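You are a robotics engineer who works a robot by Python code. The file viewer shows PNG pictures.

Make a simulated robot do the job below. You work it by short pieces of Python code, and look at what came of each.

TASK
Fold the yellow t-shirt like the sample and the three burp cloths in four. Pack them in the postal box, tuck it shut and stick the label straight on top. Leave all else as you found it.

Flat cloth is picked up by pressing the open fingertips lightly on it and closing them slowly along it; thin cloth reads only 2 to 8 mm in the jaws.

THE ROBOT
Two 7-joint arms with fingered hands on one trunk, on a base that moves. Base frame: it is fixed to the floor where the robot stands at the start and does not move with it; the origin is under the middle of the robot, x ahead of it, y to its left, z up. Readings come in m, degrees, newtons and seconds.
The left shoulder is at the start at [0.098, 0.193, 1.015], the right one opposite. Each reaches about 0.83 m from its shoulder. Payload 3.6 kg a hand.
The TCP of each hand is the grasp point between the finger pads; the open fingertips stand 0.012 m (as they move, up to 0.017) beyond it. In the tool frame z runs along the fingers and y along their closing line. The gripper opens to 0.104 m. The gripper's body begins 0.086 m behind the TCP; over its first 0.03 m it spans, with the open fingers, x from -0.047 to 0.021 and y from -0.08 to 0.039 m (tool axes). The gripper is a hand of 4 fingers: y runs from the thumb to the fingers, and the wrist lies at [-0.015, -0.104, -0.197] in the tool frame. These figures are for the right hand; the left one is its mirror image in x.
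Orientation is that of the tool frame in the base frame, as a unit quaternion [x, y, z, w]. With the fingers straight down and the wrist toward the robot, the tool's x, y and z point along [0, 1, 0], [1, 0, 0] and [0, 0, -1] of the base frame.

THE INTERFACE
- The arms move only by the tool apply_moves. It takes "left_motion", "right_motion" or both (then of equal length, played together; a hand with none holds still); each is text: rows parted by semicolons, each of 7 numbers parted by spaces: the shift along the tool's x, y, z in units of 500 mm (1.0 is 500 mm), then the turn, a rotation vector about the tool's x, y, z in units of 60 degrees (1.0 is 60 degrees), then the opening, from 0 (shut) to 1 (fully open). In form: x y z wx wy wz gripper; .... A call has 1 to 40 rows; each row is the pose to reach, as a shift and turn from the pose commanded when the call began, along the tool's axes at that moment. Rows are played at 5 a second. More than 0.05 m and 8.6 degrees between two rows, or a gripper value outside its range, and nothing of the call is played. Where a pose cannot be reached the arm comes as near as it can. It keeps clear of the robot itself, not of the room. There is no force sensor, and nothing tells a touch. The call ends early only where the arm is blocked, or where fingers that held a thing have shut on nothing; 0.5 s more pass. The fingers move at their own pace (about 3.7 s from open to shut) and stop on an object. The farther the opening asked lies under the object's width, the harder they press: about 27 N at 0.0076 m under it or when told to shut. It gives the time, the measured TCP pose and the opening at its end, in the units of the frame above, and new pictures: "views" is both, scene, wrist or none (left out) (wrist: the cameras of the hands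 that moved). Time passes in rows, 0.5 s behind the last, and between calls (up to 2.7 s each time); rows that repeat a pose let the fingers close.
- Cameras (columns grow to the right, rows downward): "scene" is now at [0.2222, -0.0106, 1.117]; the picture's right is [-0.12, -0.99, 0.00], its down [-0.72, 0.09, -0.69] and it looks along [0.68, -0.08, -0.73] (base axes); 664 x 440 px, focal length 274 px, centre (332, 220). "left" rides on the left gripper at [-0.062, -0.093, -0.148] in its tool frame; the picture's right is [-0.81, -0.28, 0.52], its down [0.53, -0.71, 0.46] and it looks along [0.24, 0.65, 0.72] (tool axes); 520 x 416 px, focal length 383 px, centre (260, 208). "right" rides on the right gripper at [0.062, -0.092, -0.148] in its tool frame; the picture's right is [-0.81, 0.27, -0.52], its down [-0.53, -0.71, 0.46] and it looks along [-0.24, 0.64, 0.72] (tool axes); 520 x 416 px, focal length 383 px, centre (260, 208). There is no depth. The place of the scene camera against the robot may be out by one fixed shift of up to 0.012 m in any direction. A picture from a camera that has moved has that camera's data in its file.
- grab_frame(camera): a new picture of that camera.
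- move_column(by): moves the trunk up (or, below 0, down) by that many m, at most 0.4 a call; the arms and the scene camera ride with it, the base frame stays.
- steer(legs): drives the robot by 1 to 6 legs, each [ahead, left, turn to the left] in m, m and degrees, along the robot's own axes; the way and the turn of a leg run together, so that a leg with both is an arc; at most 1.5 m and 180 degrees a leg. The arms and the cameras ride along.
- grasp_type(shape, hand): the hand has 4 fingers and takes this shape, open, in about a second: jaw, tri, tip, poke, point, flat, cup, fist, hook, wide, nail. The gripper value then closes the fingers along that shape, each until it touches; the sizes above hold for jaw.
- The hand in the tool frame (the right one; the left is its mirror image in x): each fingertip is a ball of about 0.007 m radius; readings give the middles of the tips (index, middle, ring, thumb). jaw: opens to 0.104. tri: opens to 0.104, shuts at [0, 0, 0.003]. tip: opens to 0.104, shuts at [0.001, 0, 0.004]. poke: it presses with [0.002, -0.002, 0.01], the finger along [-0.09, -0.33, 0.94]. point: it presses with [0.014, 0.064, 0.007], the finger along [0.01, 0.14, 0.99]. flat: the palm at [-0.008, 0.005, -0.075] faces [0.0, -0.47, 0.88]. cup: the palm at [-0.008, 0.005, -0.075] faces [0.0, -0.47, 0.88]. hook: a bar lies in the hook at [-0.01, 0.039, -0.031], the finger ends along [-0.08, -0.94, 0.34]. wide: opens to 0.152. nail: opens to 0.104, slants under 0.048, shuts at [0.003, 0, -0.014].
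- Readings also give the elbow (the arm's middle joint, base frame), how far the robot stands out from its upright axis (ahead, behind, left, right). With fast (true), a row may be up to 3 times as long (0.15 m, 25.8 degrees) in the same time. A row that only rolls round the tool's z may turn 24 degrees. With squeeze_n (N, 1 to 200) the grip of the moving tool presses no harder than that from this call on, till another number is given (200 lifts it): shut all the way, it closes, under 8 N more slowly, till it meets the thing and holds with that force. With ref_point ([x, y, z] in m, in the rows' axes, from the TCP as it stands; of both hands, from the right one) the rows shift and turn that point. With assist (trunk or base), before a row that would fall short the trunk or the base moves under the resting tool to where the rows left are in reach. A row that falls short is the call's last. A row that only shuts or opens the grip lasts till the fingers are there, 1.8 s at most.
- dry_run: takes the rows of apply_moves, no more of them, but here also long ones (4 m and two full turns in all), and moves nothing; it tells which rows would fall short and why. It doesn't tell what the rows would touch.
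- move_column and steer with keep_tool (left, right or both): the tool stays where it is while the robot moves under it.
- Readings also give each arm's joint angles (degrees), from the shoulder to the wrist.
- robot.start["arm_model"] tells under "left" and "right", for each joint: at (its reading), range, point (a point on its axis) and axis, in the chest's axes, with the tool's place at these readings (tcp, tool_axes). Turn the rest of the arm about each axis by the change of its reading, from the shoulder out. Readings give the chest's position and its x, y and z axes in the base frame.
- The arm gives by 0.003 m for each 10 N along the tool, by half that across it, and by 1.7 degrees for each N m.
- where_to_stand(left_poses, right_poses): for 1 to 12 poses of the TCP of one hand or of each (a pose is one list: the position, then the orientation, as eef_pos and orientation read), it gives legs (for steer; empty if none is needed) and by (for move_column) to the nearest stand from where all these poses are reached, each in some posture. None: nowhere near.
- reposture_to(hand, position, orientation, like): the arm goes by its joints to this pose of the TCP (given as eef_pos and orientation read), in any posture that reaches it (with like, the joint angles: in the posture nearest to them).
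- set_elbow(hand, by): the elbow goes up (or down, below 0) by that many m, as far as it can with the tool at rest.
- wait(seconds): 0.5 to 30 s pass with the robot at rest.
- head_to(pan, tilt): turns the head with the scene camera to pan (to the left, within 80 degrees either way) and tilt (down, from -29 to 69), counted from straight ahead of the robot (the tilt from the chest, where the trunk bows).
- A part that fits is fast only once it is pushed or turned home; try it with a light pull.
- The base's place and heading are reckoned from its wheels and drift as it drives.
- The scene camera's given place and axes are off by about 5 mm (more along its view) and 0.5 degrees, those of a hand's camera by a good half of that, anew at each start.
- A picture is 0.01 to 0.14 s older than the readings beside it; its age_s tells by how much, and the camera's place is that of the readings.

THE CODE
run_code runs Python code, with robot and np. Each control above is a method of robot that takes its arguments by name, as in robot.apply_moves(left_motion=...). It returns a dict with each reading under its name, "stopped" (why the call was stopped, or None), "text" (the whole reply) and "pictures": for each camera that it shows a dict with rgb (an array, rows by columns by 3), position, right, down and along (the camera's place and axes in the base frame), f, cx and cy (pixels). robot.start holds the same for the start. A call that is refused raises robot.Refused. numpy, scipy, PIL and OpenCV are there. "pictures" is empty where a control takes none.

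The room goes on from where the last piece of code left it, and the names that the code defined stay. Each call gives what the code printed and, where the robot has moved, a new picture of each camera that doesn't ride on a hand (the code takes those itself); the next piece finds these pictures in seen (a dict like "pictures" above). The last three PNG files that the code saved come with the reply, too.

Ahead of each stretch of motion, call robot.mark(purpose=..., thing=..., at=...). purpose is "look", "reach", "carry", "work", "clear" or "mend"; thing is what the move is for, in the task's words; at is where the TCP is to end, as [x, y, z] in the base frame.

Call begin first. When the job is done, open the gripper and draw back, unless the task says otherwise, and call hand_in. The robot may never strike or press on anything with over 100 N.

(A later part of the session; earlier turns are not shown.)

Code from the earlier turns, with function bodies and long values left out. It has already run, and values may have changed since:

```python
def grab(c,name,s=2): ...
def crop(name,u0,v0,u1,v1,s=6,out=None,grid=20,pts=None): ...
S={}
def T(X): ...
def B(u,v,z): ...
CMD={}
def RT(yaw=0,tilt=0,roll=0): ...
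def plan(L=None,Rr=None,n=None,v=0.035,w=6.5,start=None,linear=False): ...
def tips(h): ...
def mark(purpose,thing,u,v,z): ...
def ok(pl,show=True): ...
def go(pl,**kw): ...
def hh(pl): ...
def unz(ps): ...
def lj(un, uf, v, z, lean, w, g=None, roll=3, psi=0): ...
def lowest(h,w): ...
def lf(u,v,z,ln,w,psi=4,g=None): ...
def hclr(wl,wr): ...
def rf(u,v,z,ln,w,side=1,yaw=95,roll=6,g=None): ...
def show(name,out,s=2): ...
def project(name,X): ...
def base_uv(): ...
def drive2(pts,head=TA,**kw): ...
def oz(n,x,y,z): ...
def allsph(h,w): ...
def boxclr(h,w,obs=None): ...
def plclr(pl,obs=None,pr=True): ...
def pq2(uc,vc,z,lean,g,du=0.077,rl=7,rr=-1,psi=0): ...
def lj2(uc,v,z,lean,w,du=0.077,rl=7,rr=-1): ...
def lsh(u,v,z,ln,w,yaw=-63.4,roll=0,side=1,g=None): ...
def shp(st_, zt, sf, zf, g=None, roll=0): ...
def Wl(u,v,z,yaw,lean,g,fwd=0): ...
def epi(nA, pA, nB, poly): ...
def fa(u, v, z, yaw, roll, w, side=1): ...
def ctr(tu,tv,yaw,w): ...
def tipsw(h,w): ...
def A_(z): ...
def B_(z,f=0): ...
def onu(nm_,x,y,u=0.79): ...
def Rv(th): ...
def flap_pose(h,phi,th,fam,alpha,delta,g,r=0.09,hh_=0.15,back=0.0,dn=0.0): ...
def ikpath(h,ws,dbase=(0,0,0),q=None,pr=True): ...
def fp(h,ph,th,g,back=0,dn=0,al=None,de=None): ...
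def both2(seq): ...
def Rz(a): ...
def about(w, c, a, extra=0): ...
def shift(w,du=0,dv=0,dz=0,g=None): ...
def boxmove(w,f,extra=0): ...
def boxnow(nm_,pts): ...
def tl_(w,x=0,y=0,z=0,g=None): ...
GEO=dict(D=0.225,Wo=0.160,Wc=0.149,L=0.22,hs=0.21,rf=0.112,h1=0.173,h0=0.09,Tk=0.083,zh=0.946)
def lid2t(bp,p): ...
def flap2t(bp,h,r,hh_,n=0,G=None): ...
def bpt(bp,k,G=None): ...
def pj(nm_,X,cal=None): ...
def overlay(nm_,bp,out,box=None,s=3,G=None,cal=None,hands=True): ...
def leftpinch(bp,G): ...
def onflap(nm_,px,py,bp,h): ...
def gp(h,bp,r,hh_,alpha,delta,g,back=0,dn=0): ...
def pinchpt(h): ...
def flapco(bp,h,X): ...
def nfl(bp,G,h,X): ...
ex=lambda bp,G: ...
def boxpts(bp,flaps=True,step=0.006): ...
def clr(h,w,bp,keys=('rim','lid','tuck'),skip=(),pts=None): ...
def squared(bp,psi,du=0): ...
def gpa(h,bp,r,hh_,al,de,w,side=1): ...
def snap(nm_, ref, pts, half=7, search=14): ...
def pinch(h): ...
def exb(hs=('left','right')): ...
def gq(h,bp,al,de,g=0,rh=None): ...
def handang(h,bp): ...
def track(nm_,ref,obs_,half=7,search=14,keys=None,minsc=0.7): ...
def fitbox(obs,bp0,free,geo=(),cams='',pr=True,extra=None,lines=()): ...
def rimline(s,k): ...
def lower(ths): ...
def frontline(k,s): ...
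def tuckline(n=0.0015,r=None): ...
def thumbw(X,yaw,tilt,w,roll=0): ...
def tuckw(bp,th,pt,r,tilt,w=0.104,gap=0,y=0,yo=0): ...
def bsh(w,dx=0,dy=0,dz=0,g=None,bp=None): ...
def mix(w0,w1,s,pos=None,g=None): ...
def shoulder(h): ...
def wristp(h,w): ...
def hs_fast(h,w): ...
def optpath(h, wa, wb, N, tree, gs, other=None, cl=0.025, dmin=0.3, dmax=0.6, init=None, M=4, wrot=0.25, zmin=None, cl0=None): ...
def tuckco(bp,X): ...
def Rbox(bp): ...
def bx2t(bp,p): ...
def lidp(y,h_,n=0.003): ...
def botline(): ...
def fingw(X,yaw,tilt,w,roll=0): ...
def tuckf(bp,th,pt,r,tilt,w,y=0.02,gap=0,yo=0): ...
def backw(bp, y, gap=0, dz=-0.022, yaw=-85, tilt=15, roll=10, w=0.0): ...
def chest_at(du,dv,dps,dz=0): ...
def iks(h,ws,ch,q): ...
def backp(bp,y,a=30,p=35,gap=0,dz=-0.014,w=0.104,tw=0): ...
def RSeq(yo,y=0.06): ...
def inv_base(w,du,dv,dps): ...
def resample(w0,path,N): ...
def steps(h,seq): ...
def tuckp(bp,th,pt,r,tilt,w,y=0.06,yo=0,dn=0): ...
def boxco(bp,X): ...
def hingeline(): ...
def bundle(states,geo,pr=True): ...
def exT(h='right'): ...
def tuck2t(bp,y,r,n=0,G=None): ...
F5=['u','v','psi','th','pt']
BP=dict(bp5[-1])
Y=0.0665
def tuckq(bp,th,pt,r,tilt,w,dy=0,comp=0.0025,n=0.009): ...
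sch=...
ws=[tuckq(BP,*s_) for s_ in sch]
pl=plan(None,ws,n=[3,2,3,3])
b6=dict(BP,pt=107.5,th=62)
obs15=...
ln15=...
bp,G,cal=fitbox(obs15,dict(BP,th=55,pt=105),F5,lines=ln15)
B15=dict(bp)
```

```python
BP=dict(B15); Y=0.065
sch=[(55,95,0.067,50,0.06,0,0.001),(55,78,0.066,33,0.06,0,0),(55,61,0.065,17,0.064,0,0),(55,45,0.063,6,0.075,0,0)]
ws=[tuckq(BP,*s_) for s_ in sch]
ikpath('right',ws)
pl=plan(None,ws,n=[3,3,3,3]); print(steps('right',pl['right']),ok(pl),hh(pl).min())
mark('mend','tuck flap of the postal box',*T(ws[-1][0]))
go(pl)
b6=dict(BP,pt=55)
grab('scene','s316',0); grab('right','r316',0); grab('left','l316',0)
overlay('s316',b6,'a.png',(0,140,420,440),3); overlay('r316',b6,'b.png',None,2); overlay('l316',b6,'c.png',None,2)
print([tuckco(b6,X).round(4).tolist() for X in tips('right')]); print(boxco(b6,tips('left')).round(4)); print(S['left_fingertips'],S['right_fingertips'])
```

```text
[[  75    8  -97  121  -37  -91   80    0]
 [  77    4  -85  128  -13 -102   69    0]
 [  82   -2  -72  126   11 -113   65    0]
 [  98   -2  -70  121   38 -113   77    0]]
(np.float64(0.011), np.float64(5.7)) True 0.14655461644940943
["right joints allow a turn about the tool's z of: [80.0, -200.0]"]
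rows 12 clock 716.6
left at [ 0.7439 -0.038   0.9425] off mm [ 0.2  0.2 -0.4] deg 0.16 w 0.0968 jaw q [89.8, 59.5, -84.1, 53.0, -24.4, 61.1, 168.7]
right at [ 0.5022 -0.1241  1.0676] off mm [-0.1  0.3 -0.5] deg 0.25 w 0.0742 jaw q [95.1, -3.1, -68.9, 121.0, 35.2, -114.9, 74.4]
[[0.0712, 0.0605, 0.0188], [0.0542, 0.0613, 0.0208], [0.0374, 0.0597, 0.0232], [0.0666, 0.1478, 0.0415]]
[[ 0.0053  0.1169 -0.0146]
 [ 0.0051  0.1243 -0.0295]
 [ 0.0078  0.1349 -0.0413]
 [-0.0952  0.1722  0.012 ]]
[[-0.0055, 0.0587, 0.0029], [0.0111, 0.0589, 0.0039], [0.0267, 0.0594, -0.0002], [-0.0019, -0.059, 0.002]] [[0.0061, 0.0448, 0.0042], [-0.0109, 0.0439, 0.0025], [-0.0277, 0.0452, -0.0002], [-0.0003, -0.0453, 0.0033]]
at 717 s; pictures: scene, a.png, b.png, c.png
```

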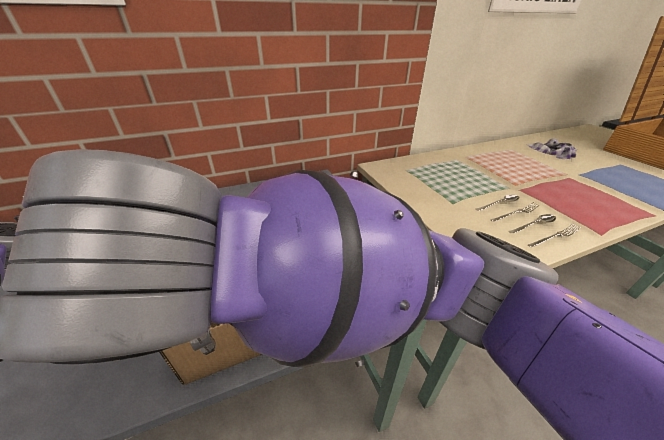

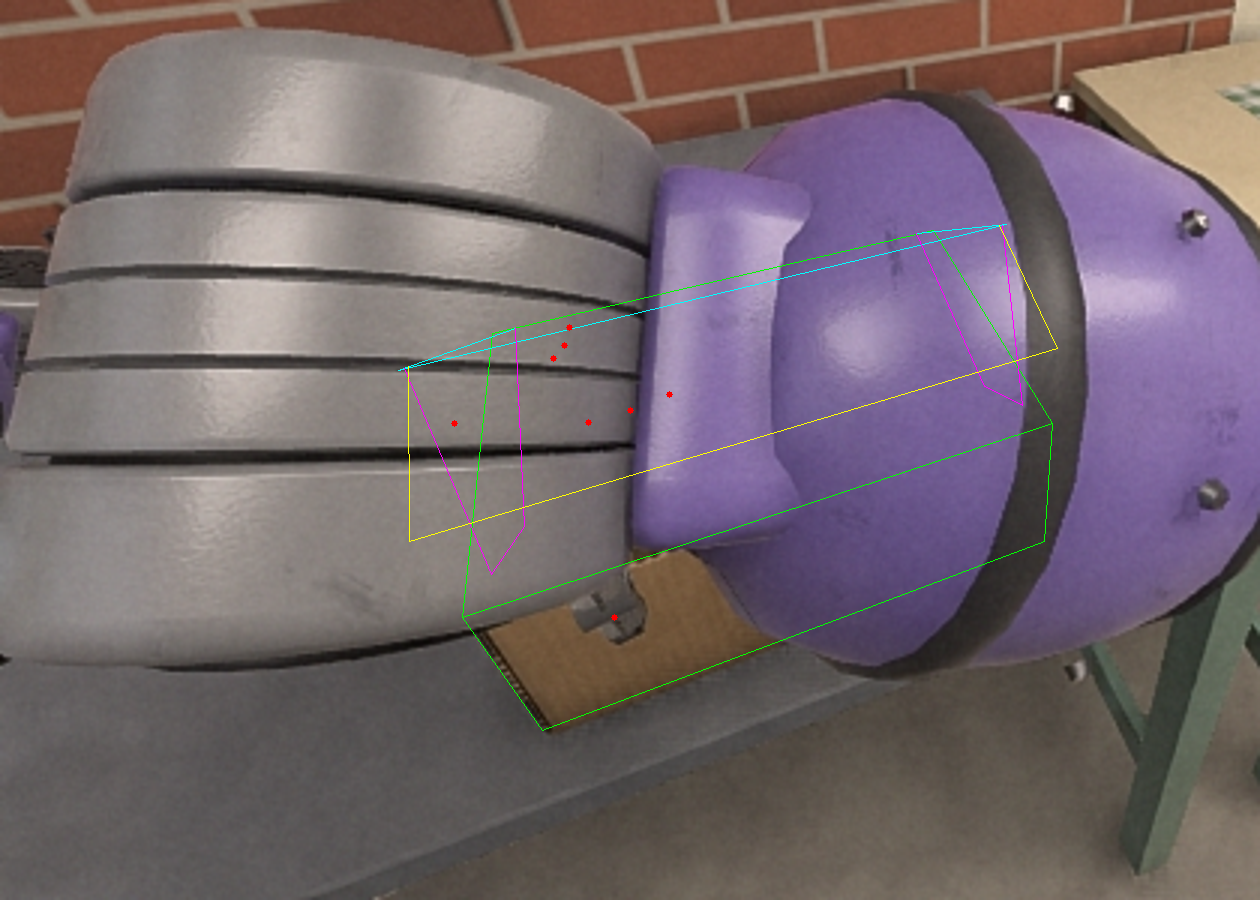

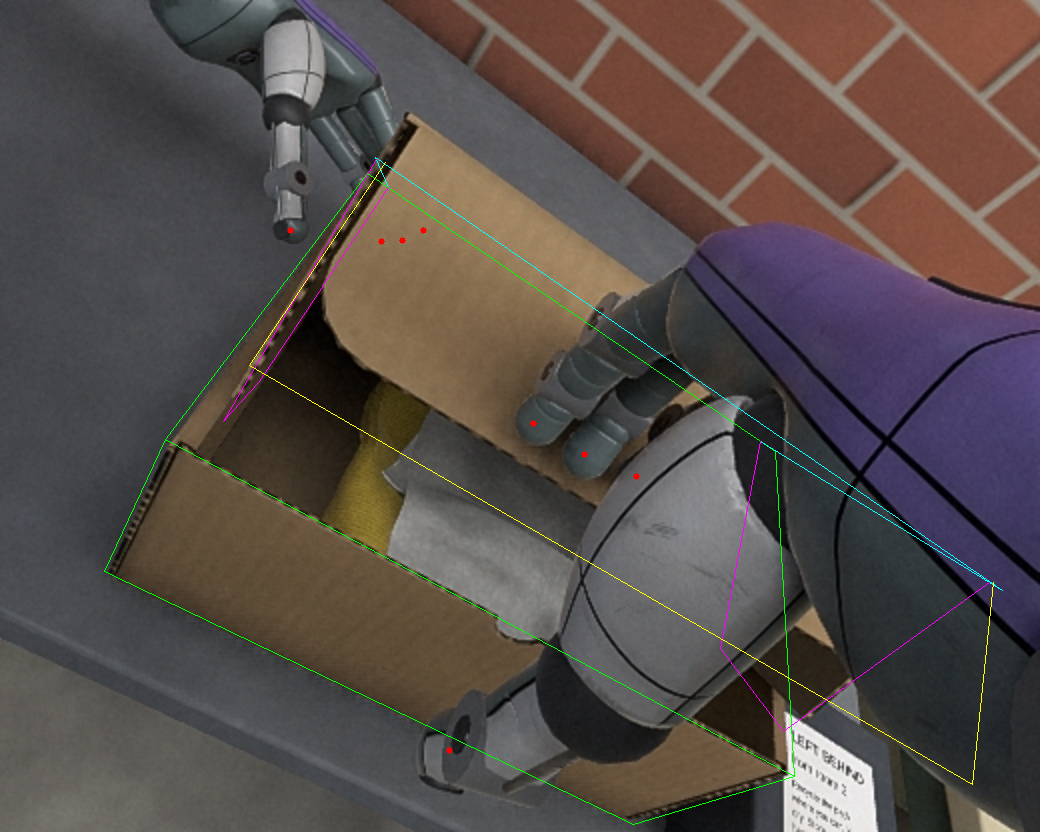

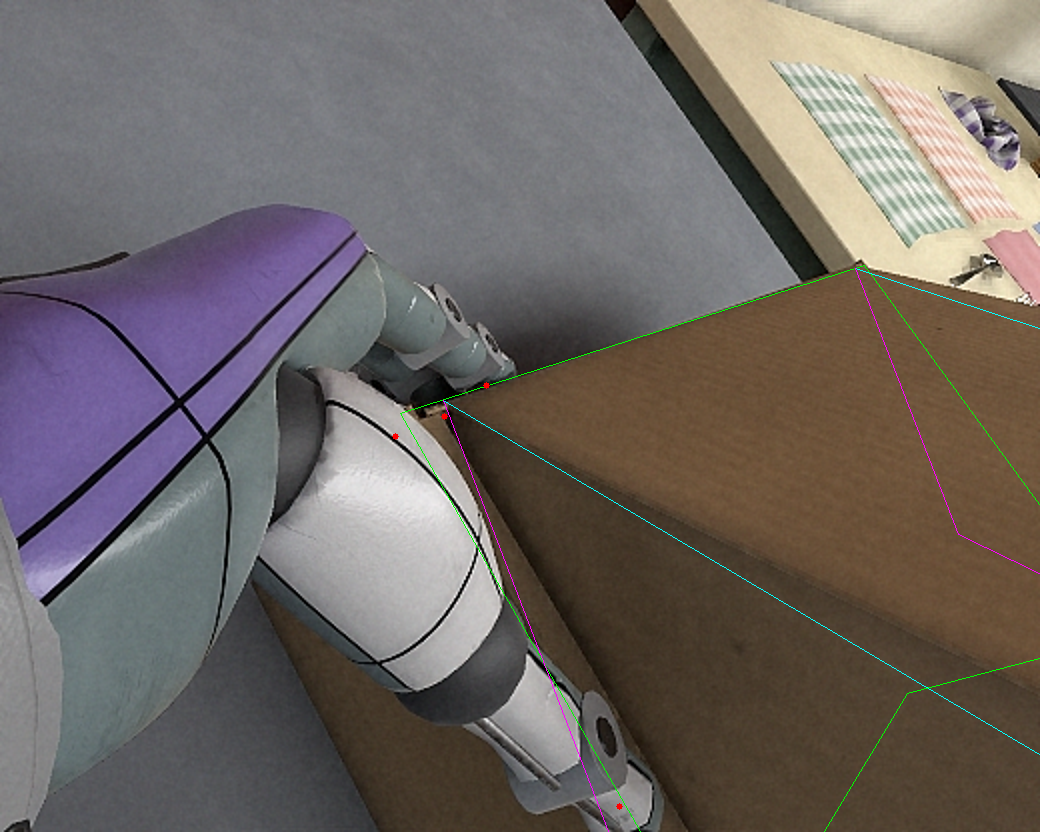

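```python
obs16=[('r316',lidp(1,None,0.002),204.5,57),('r316','FL',84,219.5),('r316','FbL',54,285),('r316','FR',396,387),('l316','BR',430.5,131.5)]
ln16=[('r316',tuckline(0.003),[(185,183),(255,227),(295,252)]),('l316',hingeline(),[(260,186),(405,139.5)]),('r316',frontline('D',1),[(110,234),(245,306)]),
('l316',lambda bp,G:(lid2t(bp,[0.003,0.1475,0.01]),lid2t(bp,[0.003,0.1475,0.12])),[(228,202),(515,345)])]
crop('r316',150,40,310,260,5,'a.png',grid=10); crop('l316',200,120,520,370,3,'b.png',grid=20)
bp,G,cal=fitbox(obs16,dict(BP,th=50,pt=65),F5,lines=ln16)
print([tuckco(bp,X).round(4).tolist() for X in tips('right')])
overlay('r316',bp,'c.png',None,2)
```

```text
{'u': 0.7897, 'v': -0.1844, 'psi': 1.4181, 'th': 51.5005, 'pl': 89.9557, 'pr': 89.7413, 'pt': 56.1039}
[('r316', '.', [-3.6, 0.6]), ('r316', 'FL', [-1.8, 1.5]), ('r316', 'FbL', [-2.4, 2.1]), ('r316', 'FR', [1.5, -0.0]), ('l316', 'BR', [0.2, -0.2])]
lines [ 1.5 -0.3 -1.3 -1.6 -2.3  1.7  0.9 -1.7 -2.4]
[[0.0722, 0.0716, 0.0081], [0.0552, 0.0727, 0.0101], [0.0384, 0.0713, 0.0126], [0.0684, 0.1599, 0.027]]
at 717 s; pictures: a.png, b.png, c.png
```

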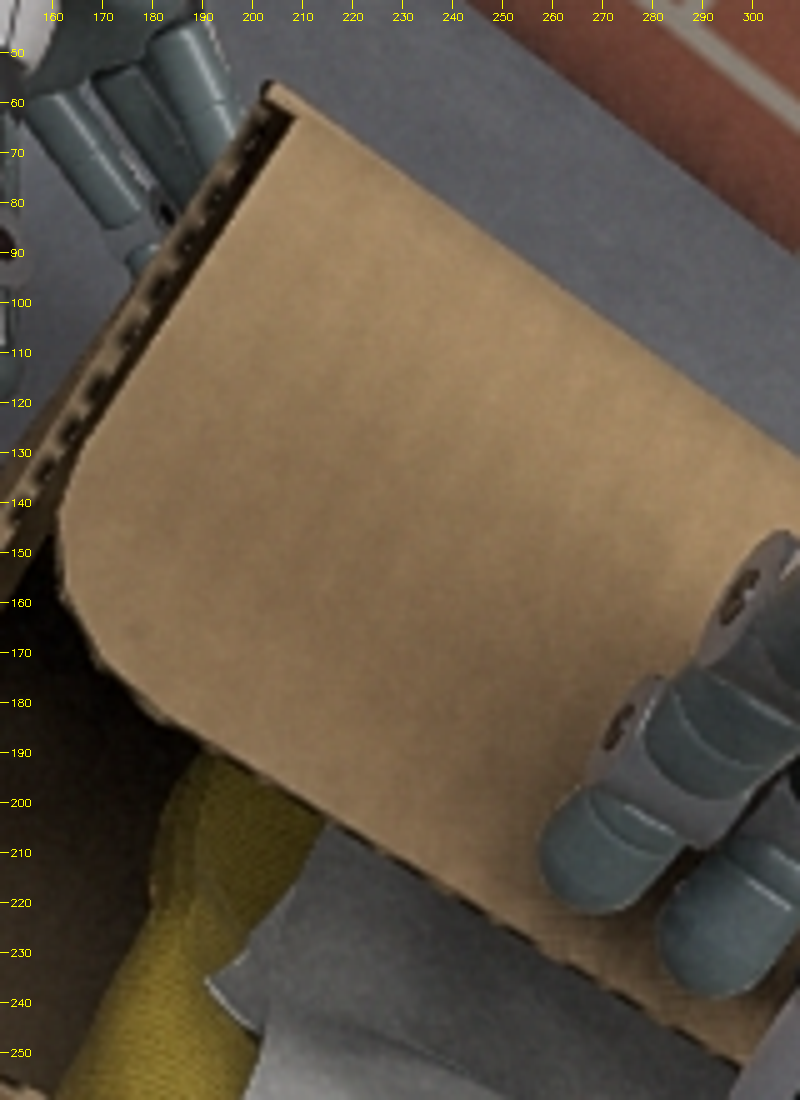

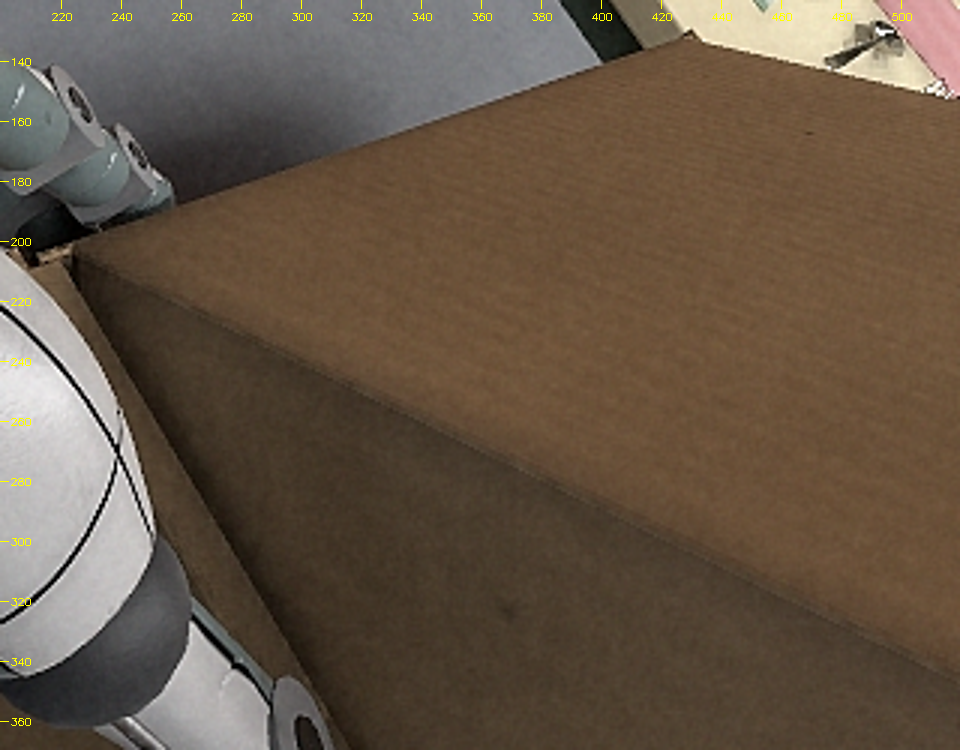

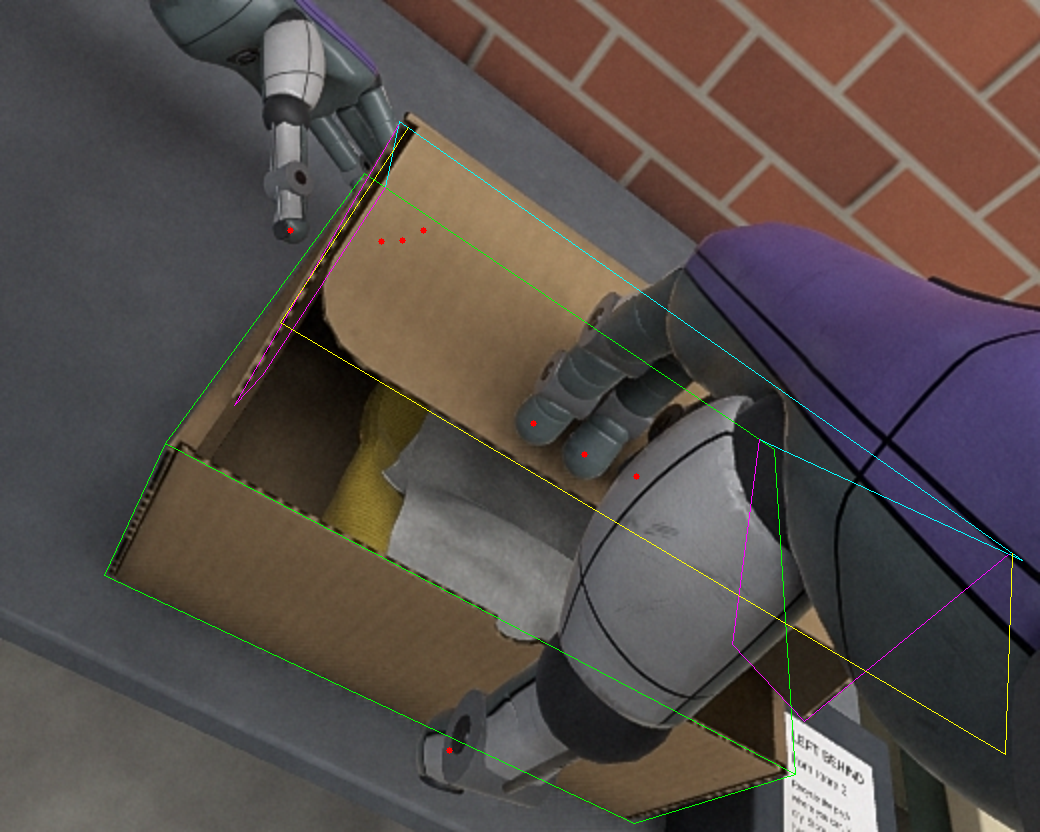

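```python
BP=dict(bp,psi=1.0,v=-0.185); Y=0.055
def lidco(bp,X): return Rv(bp['th']).inv().apply(boxco(bp,X))
def tuckt(bp,th,pt,r,w,tilt=None,fgap=0,gap=0,comp=0.0):
    b=dict(bp,th=th,pt=pt); X=tuck2t(b,Y,r,0.0095+gap); H=bx2t(bp,[0,Y,0]); X=X+(H-X)/np.linalg.norm(H-X)*comp
    if tilt is None:
        from scipy.optimize import brentq
        tilt=brentq(lambda t: lidco(b,tipsw('right',thumbw(X,bp['psi'],t,w))[:2].mean(0))[0]-0.0095-fgap,-40,60)
    return thumbw(X,bp['psi'],tilt,w),tilt
w0=tuple(CMD['right'])
sch=[dict(th=51.5,pt=42,r=0.062,w=0.098,tilt=8,gap=0.004),dict(th=51.5,pt=62,r=0.060,w=0.098,tilt=6),dict(th=51.5,pt=80,r=0.058,w=0.098,tilt=5,comp=0.002),dict(th=52,pt=96,r=0.055,w=0.098,fgap=0.003,comp=0.004),
dict(th=55,pt=105,r=0.054,w=0.098,fgap=-0.002,comp=0.005),dict(th=59,pt=107,r=0.053,w=0.098,fgap=-0.003,comp=0.005),dict(th=64,pt=107,r=0.053,w=0.098,fgap=-0.003,comp=0.005),dict(th=74,pt=105,r=0.053,w=0.098,fgap=-0.003,comp=0.005)]
ws=[]
for s_ in sch:
    w,t=tuckt(BP,**s_); ws.append(w); b=dict(BP,th=s_['th'],pt=s_['pt']); pts=boxpts(b,False); pts['tuck']=np.array([tuck2t(b,y,r,0.0015) for y in np.arange(0,0.12,0.004) for r in np.linspace(0,GEO['Tk'],20)])
    print(s_['th'],s_['pt'],round(t,1),T(w[0]).round(3),'thumb',boxco(BP,tipsw('right',w)[3]).round(3),'fing',lidco(b,tipsw('right',w)[1]).round(3),clr('right',w,b,('rim','tuck','lid'),skip=(0,10,20,30),pts=pts))
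wup=bsh(w0,0.018,-0.002,0.03,0.086)
ikpath('right',[wup]+ws)
pl=plan(None,[wup]+ws[:7],n=[3,4,3,2,2,2,2,3]); print(steps('right',pl['right']),ok(pl),hh(pl).min())
b=dict(BP,pt=45); pts=boxpts(b,False); print([clr('right',w,b,('tuck','lid'),pts=pts) for w in pl['right'][:8]])
```

```text
51.5 42 8 [ 0.612 -0.133  1.102] thumb [-0.233  0.055  0.146] fing [0.05  0.044 0.194] {'rim': (0.148, 31), 'tuck': (0.013, 31), 'lid': (0.051, 11)}
51.5 62 6 [ 0.617 -0.133  1.075] thumb [-0.229  0.055  0.121] fing [0.03  0.044 0.172] {'rim': (0.123, 31), 'tuck': (0.009, 31), 'lid': (0.032, 11)}
51.5 80 5 [ 0.628 -0.133  1.057] thumb [-0.217  0.055  0.104] fing [0.023 0.044 0.152] {'rim': (0.106, 31), 'tuck': (0.005, 31), 'lid': (0.025, 11)}
52 96 -1.8 [ 0.642 -0.133  1.038] thumb [-0.204  0.055  0.092] fing [0.012 0.044 0.125] {'rim': (0.095, 31), 'tuck': (-0.0, 31), 'lid': (0.015, 11)}
55 105 -2.7 [ 0.646 -0.133  1.022] thumb [-0.2    0.055  0.077] fing [0.007 0.044 0.111] {'rim': (0.082, 31), 'tuck': (-0.003, 31), 'lid': (0.006, 35)}
59 107 -0.1 [ 0.643 -0.133  1.011] thumb [-0.203  0.055  0.063] fing [0.006 0.044 0.108] {'rim': (0.067, 31), 'tuck': (-0.004, 31), 'lid': (0.003, 35)}
64 107 4.9 [ 0.638 -0.133  0.998] thumb [-0.207  0.055  0.045] fing [0.006 0.044 0.108] {'rim': (0.049, 31), 'tuck': (-0.004, 31), 'lid': (0.003, 35)}
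74 105 15.1 [ 0.629 -0.133  0.972] thumb [-0.214  0.055  0.009] fing [0.006 0.044 0.11 ] {'rim': (0.011, 31), 'tuck': (-0.003, 31), 'lid': (0.005, 35)}
[[ 101   -3  -66  116   40 -113   73    0]
 [ 103   -4  -66   98   38  -98   61    0]
 [ 101   -4  -68   96   37  -96   61    0]
 [ 100   -4  -69   93   37  -93   60    0]
 [ 100   -7  -68   83   41  -92   55    0]
 [  99   -8  -69   80   41  -90   54    0]
 [  97   -6  -71   84   38  -89   56    0]
 [  94   -3  -73   90   32  -87   60    0]
 [  89    1  -79   99   18  -83   67    0]]
(np.float64(0.03), np.float64(3.4)) True 0.10532689420807029
[{'tuck': (0.003, 10), 'lid': (0.058, 2)}, {'tuck': (0.012, 10), 'lid': (0.054, 10)}, {'tuck': (0.016, 10), 'lid': (0.045, 10)}, {'tuck': (0.016, 10), 'lid': (0.028, 10)}, {'tuck': (0.015, 10), 'lid': (0.016, 10)}, {'tuck': (0.012, 30), 'lid': (0.033, 10)}, {'tuck': (0.009, 30), 'lid': (0.043, 10)}, {'tuck': (0.005, 30), 'lid': (0.04, 10)}]
at 719 s; pictures: scene
```

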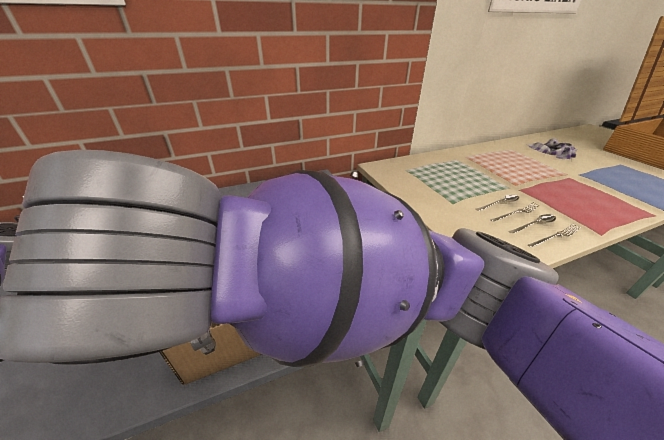

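```python
w_=0.075
sch=[dict(th=51.5,pt=42,r=0.062,w=w_,tilt=10,gap=0.004),dict(th=51.5,pt=62,r=0.061,w=w_,tilt=11),dict(th=51.5,pt=80,r=0.058,w=w_,tilt=11,comp=0.002),dict(th=52,pt=96,r=0.055,w=w_,fgap=0.003,comp=0.004),
dict(th=55,pt=105,r=0.054,w=w_,fgap=-0.002,comp=0.005),dict(th=59,pt=107,r=0.053,w=w_,fgap=-0.003,comp=0.005),dict(th=64,pt=107,r=0.053,w=w_,fgap=-0.003,comp=0.005),dict(th=74,pt=105,r=0.053,w=w_,fgap=-0.003,comp=0.005)]
ws=[]
for s_ in sch:
    w,t=tuckt(BP,**s_); ws.append(w); b=dict(BP,th=s_['th'],pt=s_['pt']); pts=boxpts(b,False); pts['tuck']=np.array([tuck2t(b,y,r,0.0015) for y in np.arange(0,0.12,0.004) for r in np.linspace(0,GEO['Tk'],20)])
    print(s_['th'],s_['pt'],round(t,1),T(w[0]).round(3),'thumb',boxco(BP,tipsw('right',w)[3]).round(3),'fing',lidco(b,tipsw('right',w)[1]).round(3),clr('right',w,b,('rim','tuck','lid'),skip=(0,10,20,30),pts=pts))
wup=bsh(w0,0.02,-0.002,0.03,w_)
pl=plan(None,[wup]+ws[:7],n=[3,4,3,2,2,2,2,3]); print(steps('right',pl['right']),ok(pl),hh(pl).min())
b=dict(BP,pt=45); pts=boxpts(b,False); print([clr('right',w,b,('tuck','lid'),pts=pts) for w in pl['right'][:8]])
```

```text
51.5 42 10 [ 0.6   -0.133  1.102] thumb [-0.233  0.055  0.146] fing [0.035 0.044 0.212] {'rim': (0.147, 31), 'tuck': (0.013, 31), 'lid': (0.039, 11)}
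51.5 62 11 [ 0.603 -0.133  1.077] thumb [-0.23   0.055  0.121] fing [0.019 0.044 0.195] {'rim': (0.122, 31), 'tuck': (0.01, 31), 'lid': (0.022, 11)}
51.5 80 11 [ 0.616 -0.133  1.061] thumb [-0.217  0.055  0.104] fing [0.014 0.044 0.175] {'rim': (0.105, 31), 'tuck': (0.008, 31), 'lid': (0.017, 11)}
52 96 9.6 [ 0.629 -0.133  1.048] thumb [-0.204  0.055  0.092] fing [0.012 0.044 0.155] {'rim': (0.094, 31), 'tuck': (0.005, 31), 'lid': (0.016, 11)}
55 105 6.8 [ 0.634 -0.133  1.031] thumb [-0.2    0.055  0.077] fing [0.007 0.044 0.14 ] {'rim': (0.08, 31), 'tuck': (0.002, 31), 'lid': (0.011, 11)}
59 107 9.0 [ 0.631 -0.133  1.019] thumb [-0.203  0.055  0.063] fing [0.006 0.044 0.136] {'rim': (0.066, 31), 'tuck': (0.001, 31), 'lid': (0.011, 11)}
64 107 14.0 [ 0.625 -0.133  1.004] thumb [-0.207  0.055  0.045] fing [0.006 0.044 0.136] {'rim': (0.047, 31), 'tuck': (0.001, 31), 'lid': (0.011, 11)}
74 105 24.2 [ 0.615 -0.133  0.975] thumb [-0.214  0.055  0.009] fing [0.006 0.044 0.138] {'rim': (0.008, 31), 'tuck': (0.002, 31), 'lid': (0.011, 11)}
(np.float64(0.026), np.float64(1.7)) True 0.11259727775842182
[{'tuck': (0.002, 10), 'lid': (0.058, 2)}, {'tuck': (0.011, 10), 'lid': (0.055, 11)}, {'tuck': (0.016, 10), 'lid': (0.048, 10)}, {'tuck': (0.016, 10), 'lid': (0.034, 10)}, {'tuck': (0.016, 10), 'lid': (0.018, 10)}, {'tuck': (0.012, 30), 'lid': (0.021, 10)}, {'tuck': (0.01, 30), 'lid': (0.029, 10)}, {'tuck': (0.005, 30), 'lid': (0.026, 10)}]
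at 721 s; pictures: scene
```

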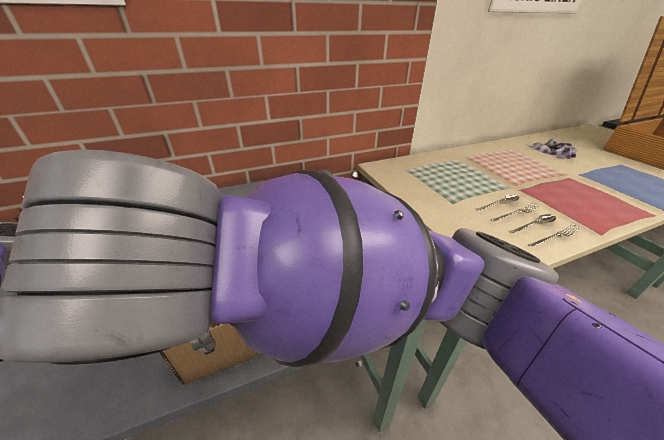

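```python
grab('right','r317',0); m=snap('r317','r316',[(204.5,57),(170,172)],10,10); print(m)
if abs(m[0][1]-57)<4:
    ws[6]=tuckt(BP,th=63,pt=107,r=0.053,w=w_,fgap=-0.003,comp=0.005)[0]
    pl=plan(None,[wup]+ws[:7],n=[3,4,3,2,2,2,2,3])
    mark('work','tuck flap of the postal box',*T(ws[6][0]))
    go(pl)
    b6=dict(BP,pt=107,th=63)
    grab('scene','s318',0); grab('right','r318',0); grab('left','l318',0)
    overlay('s318',b6,'a.png',(0,140,420,440),3); overlay('r318',b6,'b.png',None,2); overlay('l318',b6,'c.png',None,2)
    print(tuckco(b6,tips('right')[3]).round(4),[lidco(b6,X).round(4).tolist() for X in tips('right')[:3]]); print(S['left_fingertips'],S['right_fingertips'])
```

```text
[(204.5, 57.0, 0.99), (170.5, 171.75, 1.0)]
["right joints allow a turn about the tool's z of: [70.0, -140.0]"]
rows 21 clock 728.3
left at [ 0.7446 -0.038   0.9432] off mm [0.9 0.3 0.3] deg 0.25 w 0.0958 jaw q [89.7, 59.4, -84.1, 52.7, -24.3, 61.0, 168.6]
right at [ 0.6254 -0.1319  1.0098] off mm [-0.5  0.9  2.5] deg 0.5 w 0.0775 jaw q [104.1, 1.5, -86.8, 100.2, 31.7, -81.7, 76.8]
[0.0555 0.0525 0.0074] [[0.0076, 0.0607, 0.1396], [0.0086, 0.0449, 0.1388], [0.008, 0.0273, 0.1447]]
[[-0.0058, 0.0565, 0.0027], [0.0111, 0.0589, 0.0039], [0.0267, 0.0594, -0.0002], [-0.0011, -0.0601, 0.0014]] [[0.0048, 0.0427, 0.0037], [-0.011, 0.044, 0.0035], [-0.0286, 0.0391, 0.0002], [-0.0004, -0.048, 0.0026]]
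at 729 s; pictures: scene, a.png, b.png, c.png
```

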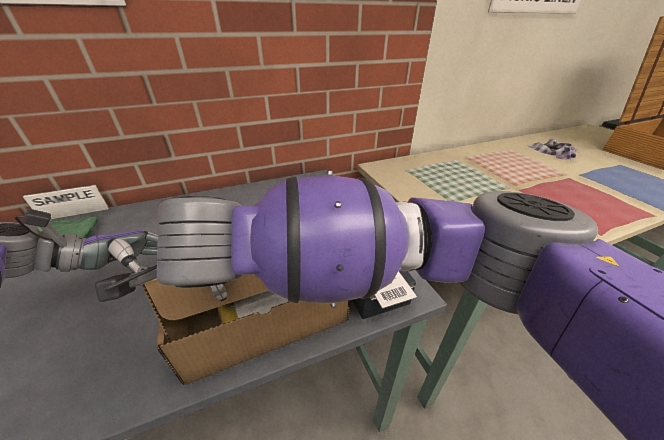

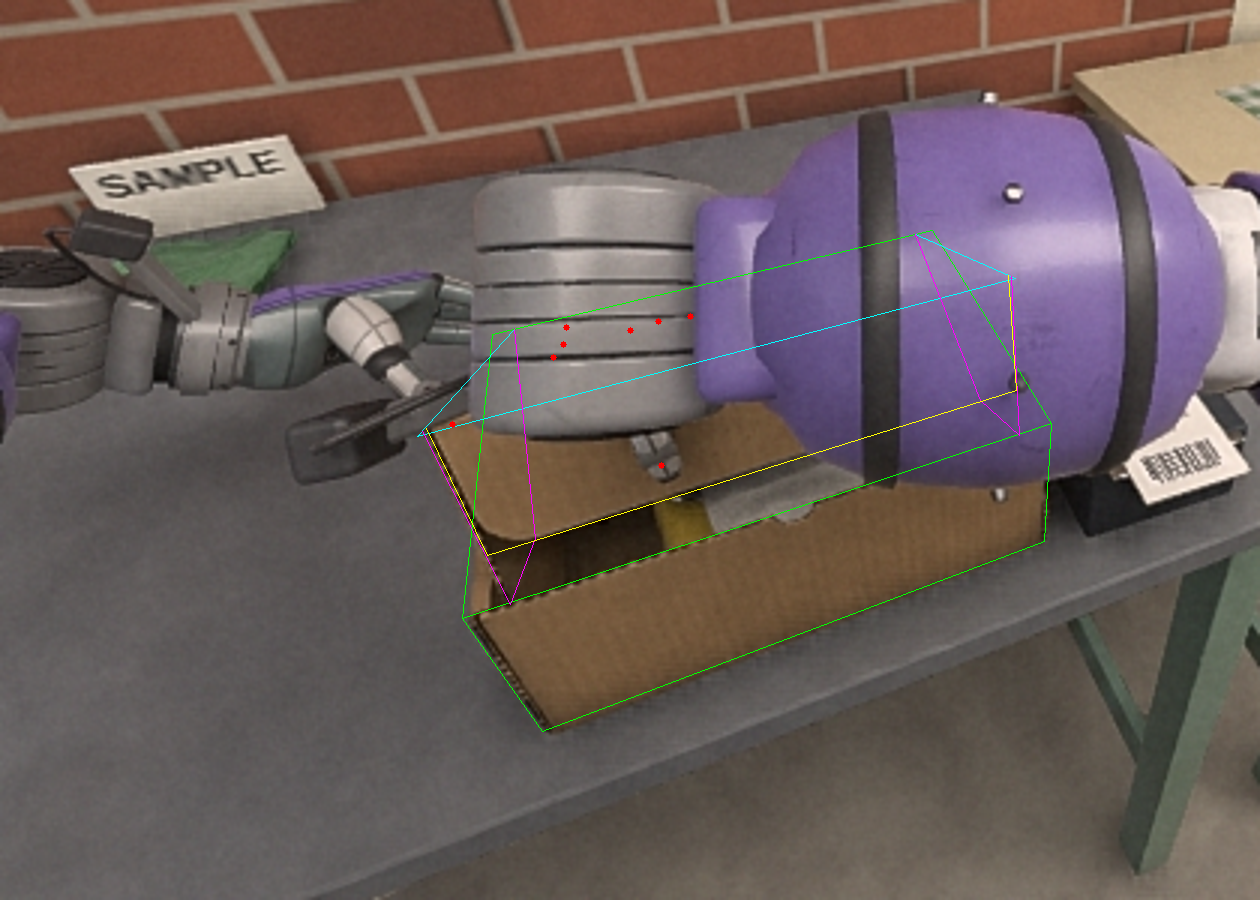

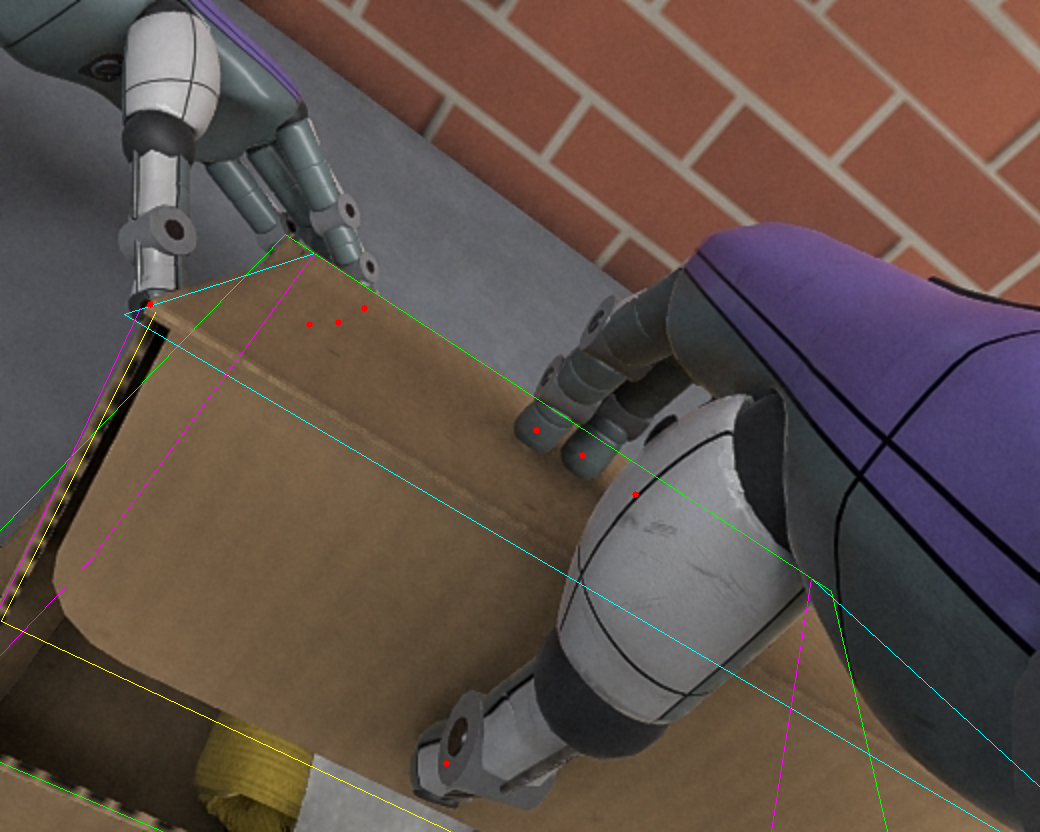

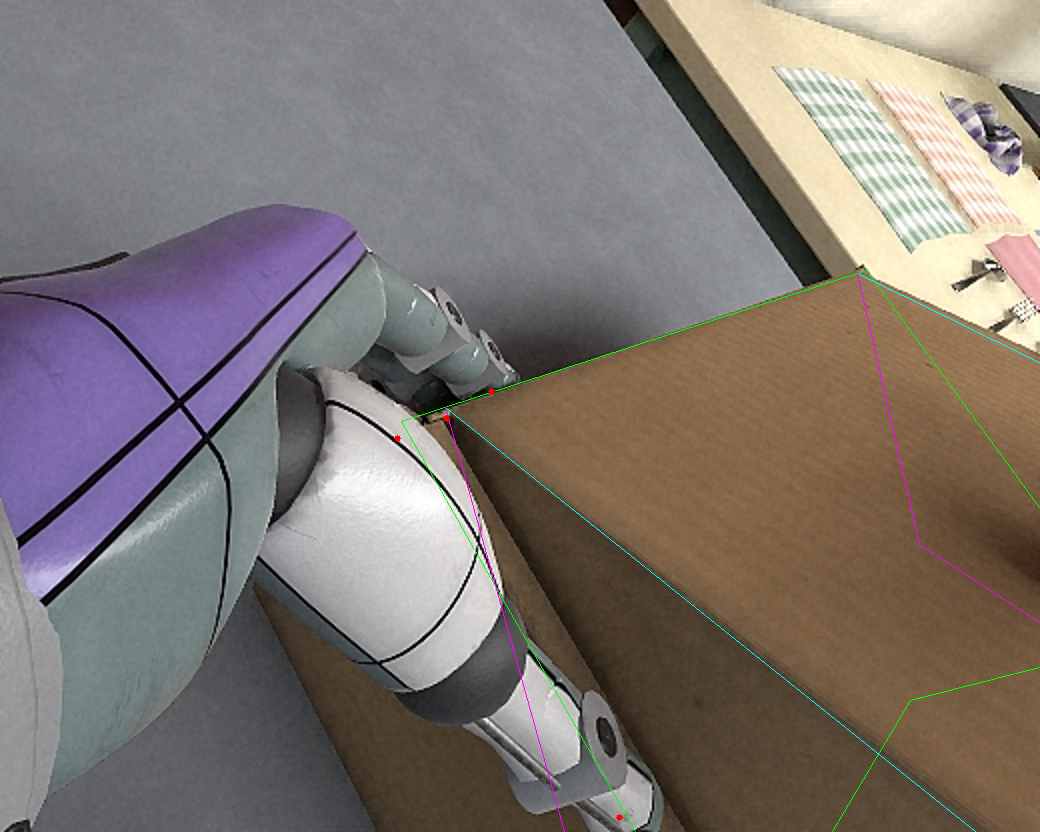

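```python
def lidw(bp,th,lev,tilt,w,press=0.003,y=None):
    X=lid2t(dict(bp,th=th),[0.0095-press,Y if y is None else y,lev]); r=RT(bp['psi'],tilt,0)
    return (B(*X)-r.apply([0,w/2+0.007,0.0037]),r,w/0.104)
wa,_=tuckt(BP,th=69,pt=107,r=0.052,w=w_,fgap=-0.003,comp=0.005); wb_,t_=tuckt(BP,th=74.5,pt=104,r=0.052,w=w_,fgap=-0.003,comp=0.004)
lev=lidco(dict(BP,th=74.5),tipsw('right',wb_)[:2].mean(0))[2]; print(t_,lev)
wc=lidw(BP,75,lev+0.001,16,0.086); wd=lidw(BP,76,lev+0.002,12,0.098)
for w in (wa,wb_,wc,wd): print(boxco(BP,tipsw('right',w)[[1,3]]).round(4).tolist())
pl=plan(None,[wa,wb_,wc,wd],n=[3,3,2,3])
mark('work','tuck flap of the postal box',*T(wd[0]))
go(pl)
b6=dict(BP,pt=98,th=75.5)
grab('scene','s319',0); grab('right','r319',0); grab('left','l319',0)
overlay('s319',b6,'a.png',(0,140,420,440),3); show('r319','b.png'); overlay('l319',b6,'c.png',None,2)
print([lidco(b6,X).round(4).tolist() for X in tips('right')[:3]]); print(S['right_fingertips'])
```

```text
24.206536327856362 0.14025822215353634
[[-0.1246, 0.044, 0.0545], [-0.2106, 0.055, 0.0279]]
[[-0.1333, 0.044, 0.0434], [-0.216, 0.055, 0.0081]]
[[-0.1347, 0.044, 0.0426], [-0.2323, 0.055, 0.0165]]
[[-0.1364, 0.044, 0.0404], [-0.2473, 0.055, 0.0188]]
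["right joints allow a turn about the tool's z of: [80.0, -160.0]"]
rows 11 clock 731.8
left at [ 0.7438 -0.0381  0.9427] off mm [ 0.   0.2 -0.2] deg 0.16 w 0.0961 jaw q [89.7, 59.5, -84.1, 52.9, -24.4, 61.1, 168.7]
right at [ 0.5966 -0.133   0.979 ] off mm [-0.1  0.4  0.3] deg 0.34 w 0.0961 jaw q [100.7, 3.4, -89.3, 105.7, 28.7, -83.7, 80.1]
[[0.0083, 0.0613, 0.1407], [0.0067, 0.0448, 0.1394], [0.009, 0.028, 0.1434]]
[[0.0059, 0.0588, 0.0023], [-0.0106, 0.0593, 0.0042], [-0.0274, 0.0568, 0.0003], [0.0004, -0.057, 0.0016]]
at 732 s; pictures: scene, a.png, b.png, c.png
```

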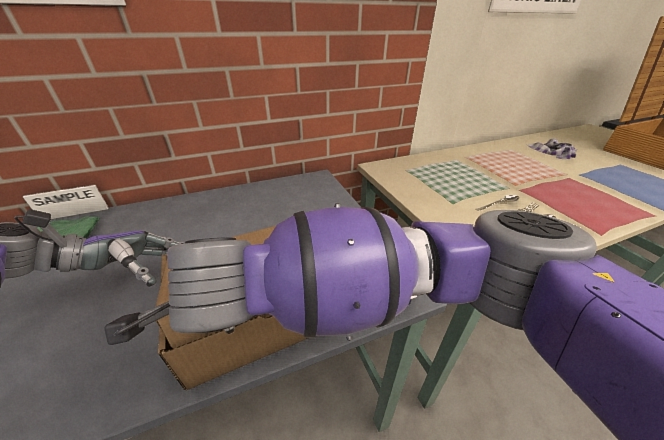

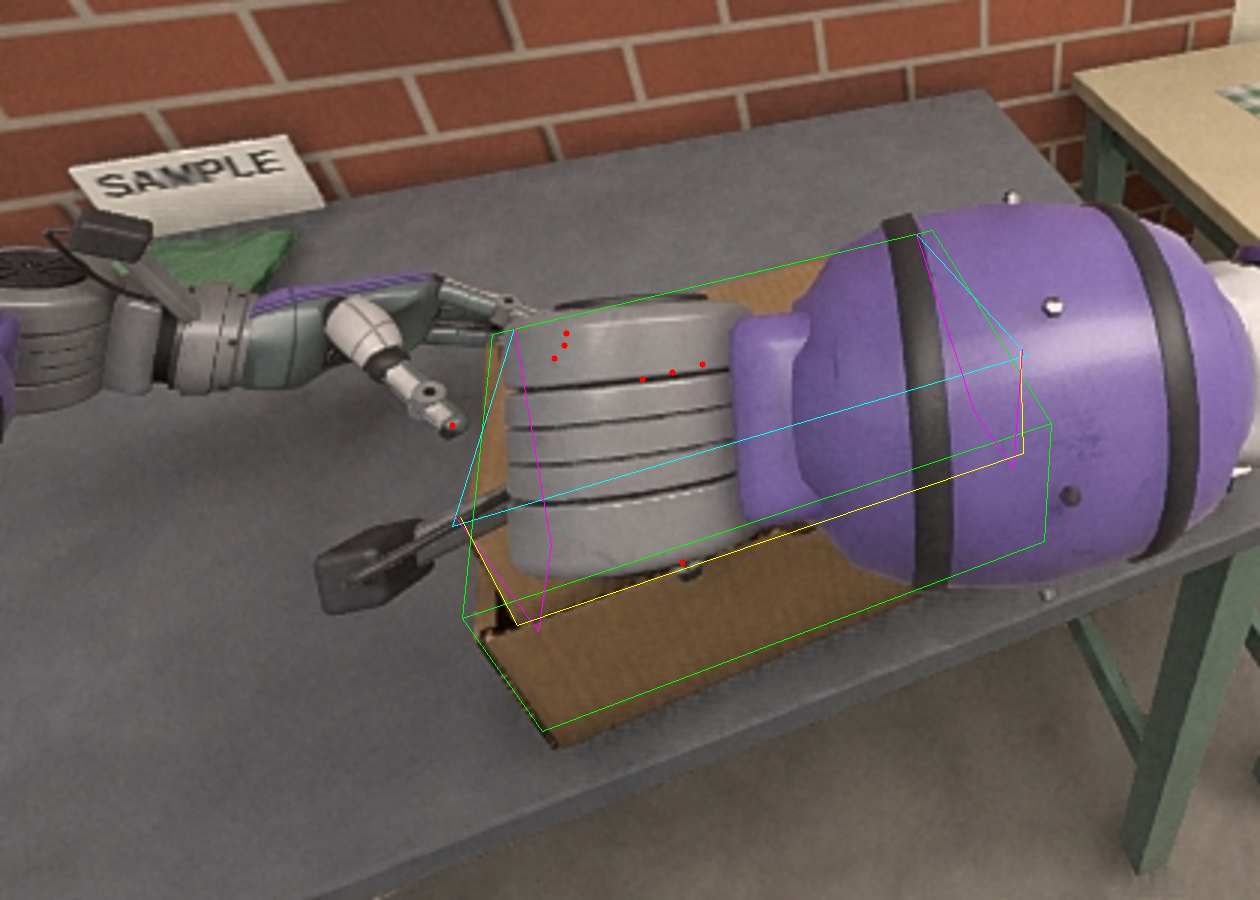

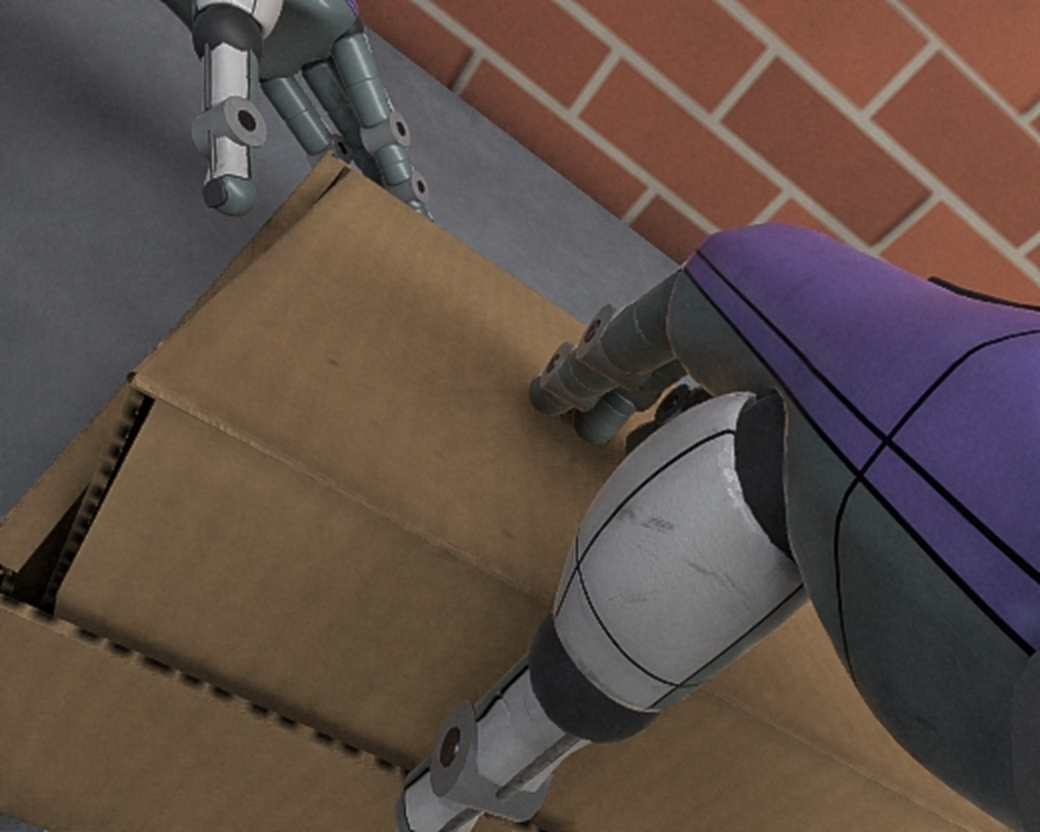

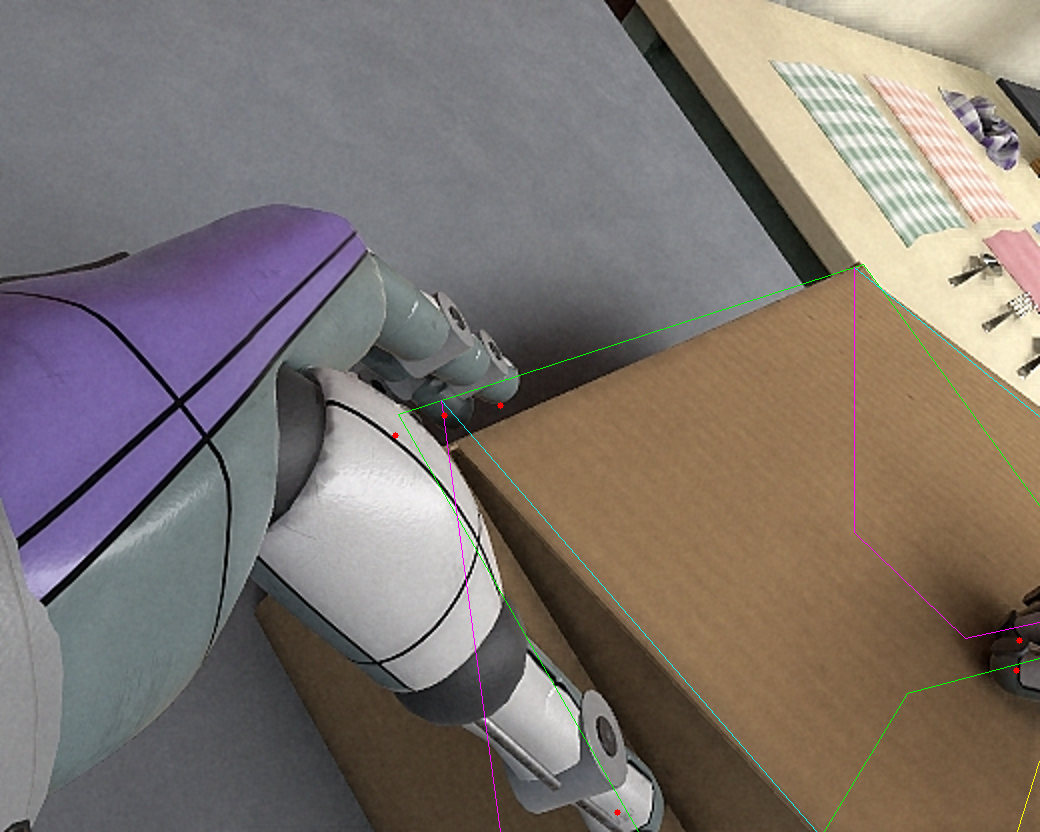

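```python
obs19=[('r319',lidp(1,None,0.002),66,189),('r319','BL',165.5,76),('l319','BR',428.5,132.5),('s319','FbL',185,389.3),('s319','FL',157.7,351.5)]
ln19=[('l319',hingeline(),[(240,214),(400,144)]),('r319',frontline('Di',1),[(40,311),(200,385)]),('r319',rimline(1,'Wo'),[(10,250),(140,103)]),('r319',hingeline(),[(190,92),(290,161)])]
bp,G,cal=fitbox(obs19,dict(BP,th=75.5,pt=98),['u','v','psi','th'],lines=ln19)
BP=dict(bp); print([lidco(bp,X).round(4).tolist() for X in tips('right')[:3]],boxco(bp,tips('right')[3]).round(4)); print([bpt(bp,k).round(3) for k in('FL','FR','BL','BR')])
```

```text
{'u': 0.7811, 'v': -0.183, 'psi': 3.1405, 'th': 74.4279, 'pl': 89.9557, 'pr': 89.7413, 'pt': 98.0}
[('r319', '.', [1.2, 0.6]), ('r319', 'BL', [-3.2, 1.6]), ('l319', 'BR', [3.4, 1.4]), ('s319', 'FbL', [-0.7, 0.8]), ('s319', 'FL', [-0.1, 1.3])]
lines [ 1.4  1.3 -0.  -4.   0.7  0.1  0.1 -1.8]
[[0.0085, 0.0638, 0.1304], [0.0069, 0.0473, 0.1297], [0.0089, 0.0306, 0.1343]] [-0.2368  0.0626  0.0194]
[array([ 0.55 , -0.034,  0.946]), array([ 0.568, -0.357,  0.946]), array([ 0.772, -0.022,  0.946]), array([ 0.79 , -0.344,  0.946])]
at 732 s; pictures: none, as the robot has not moved
```

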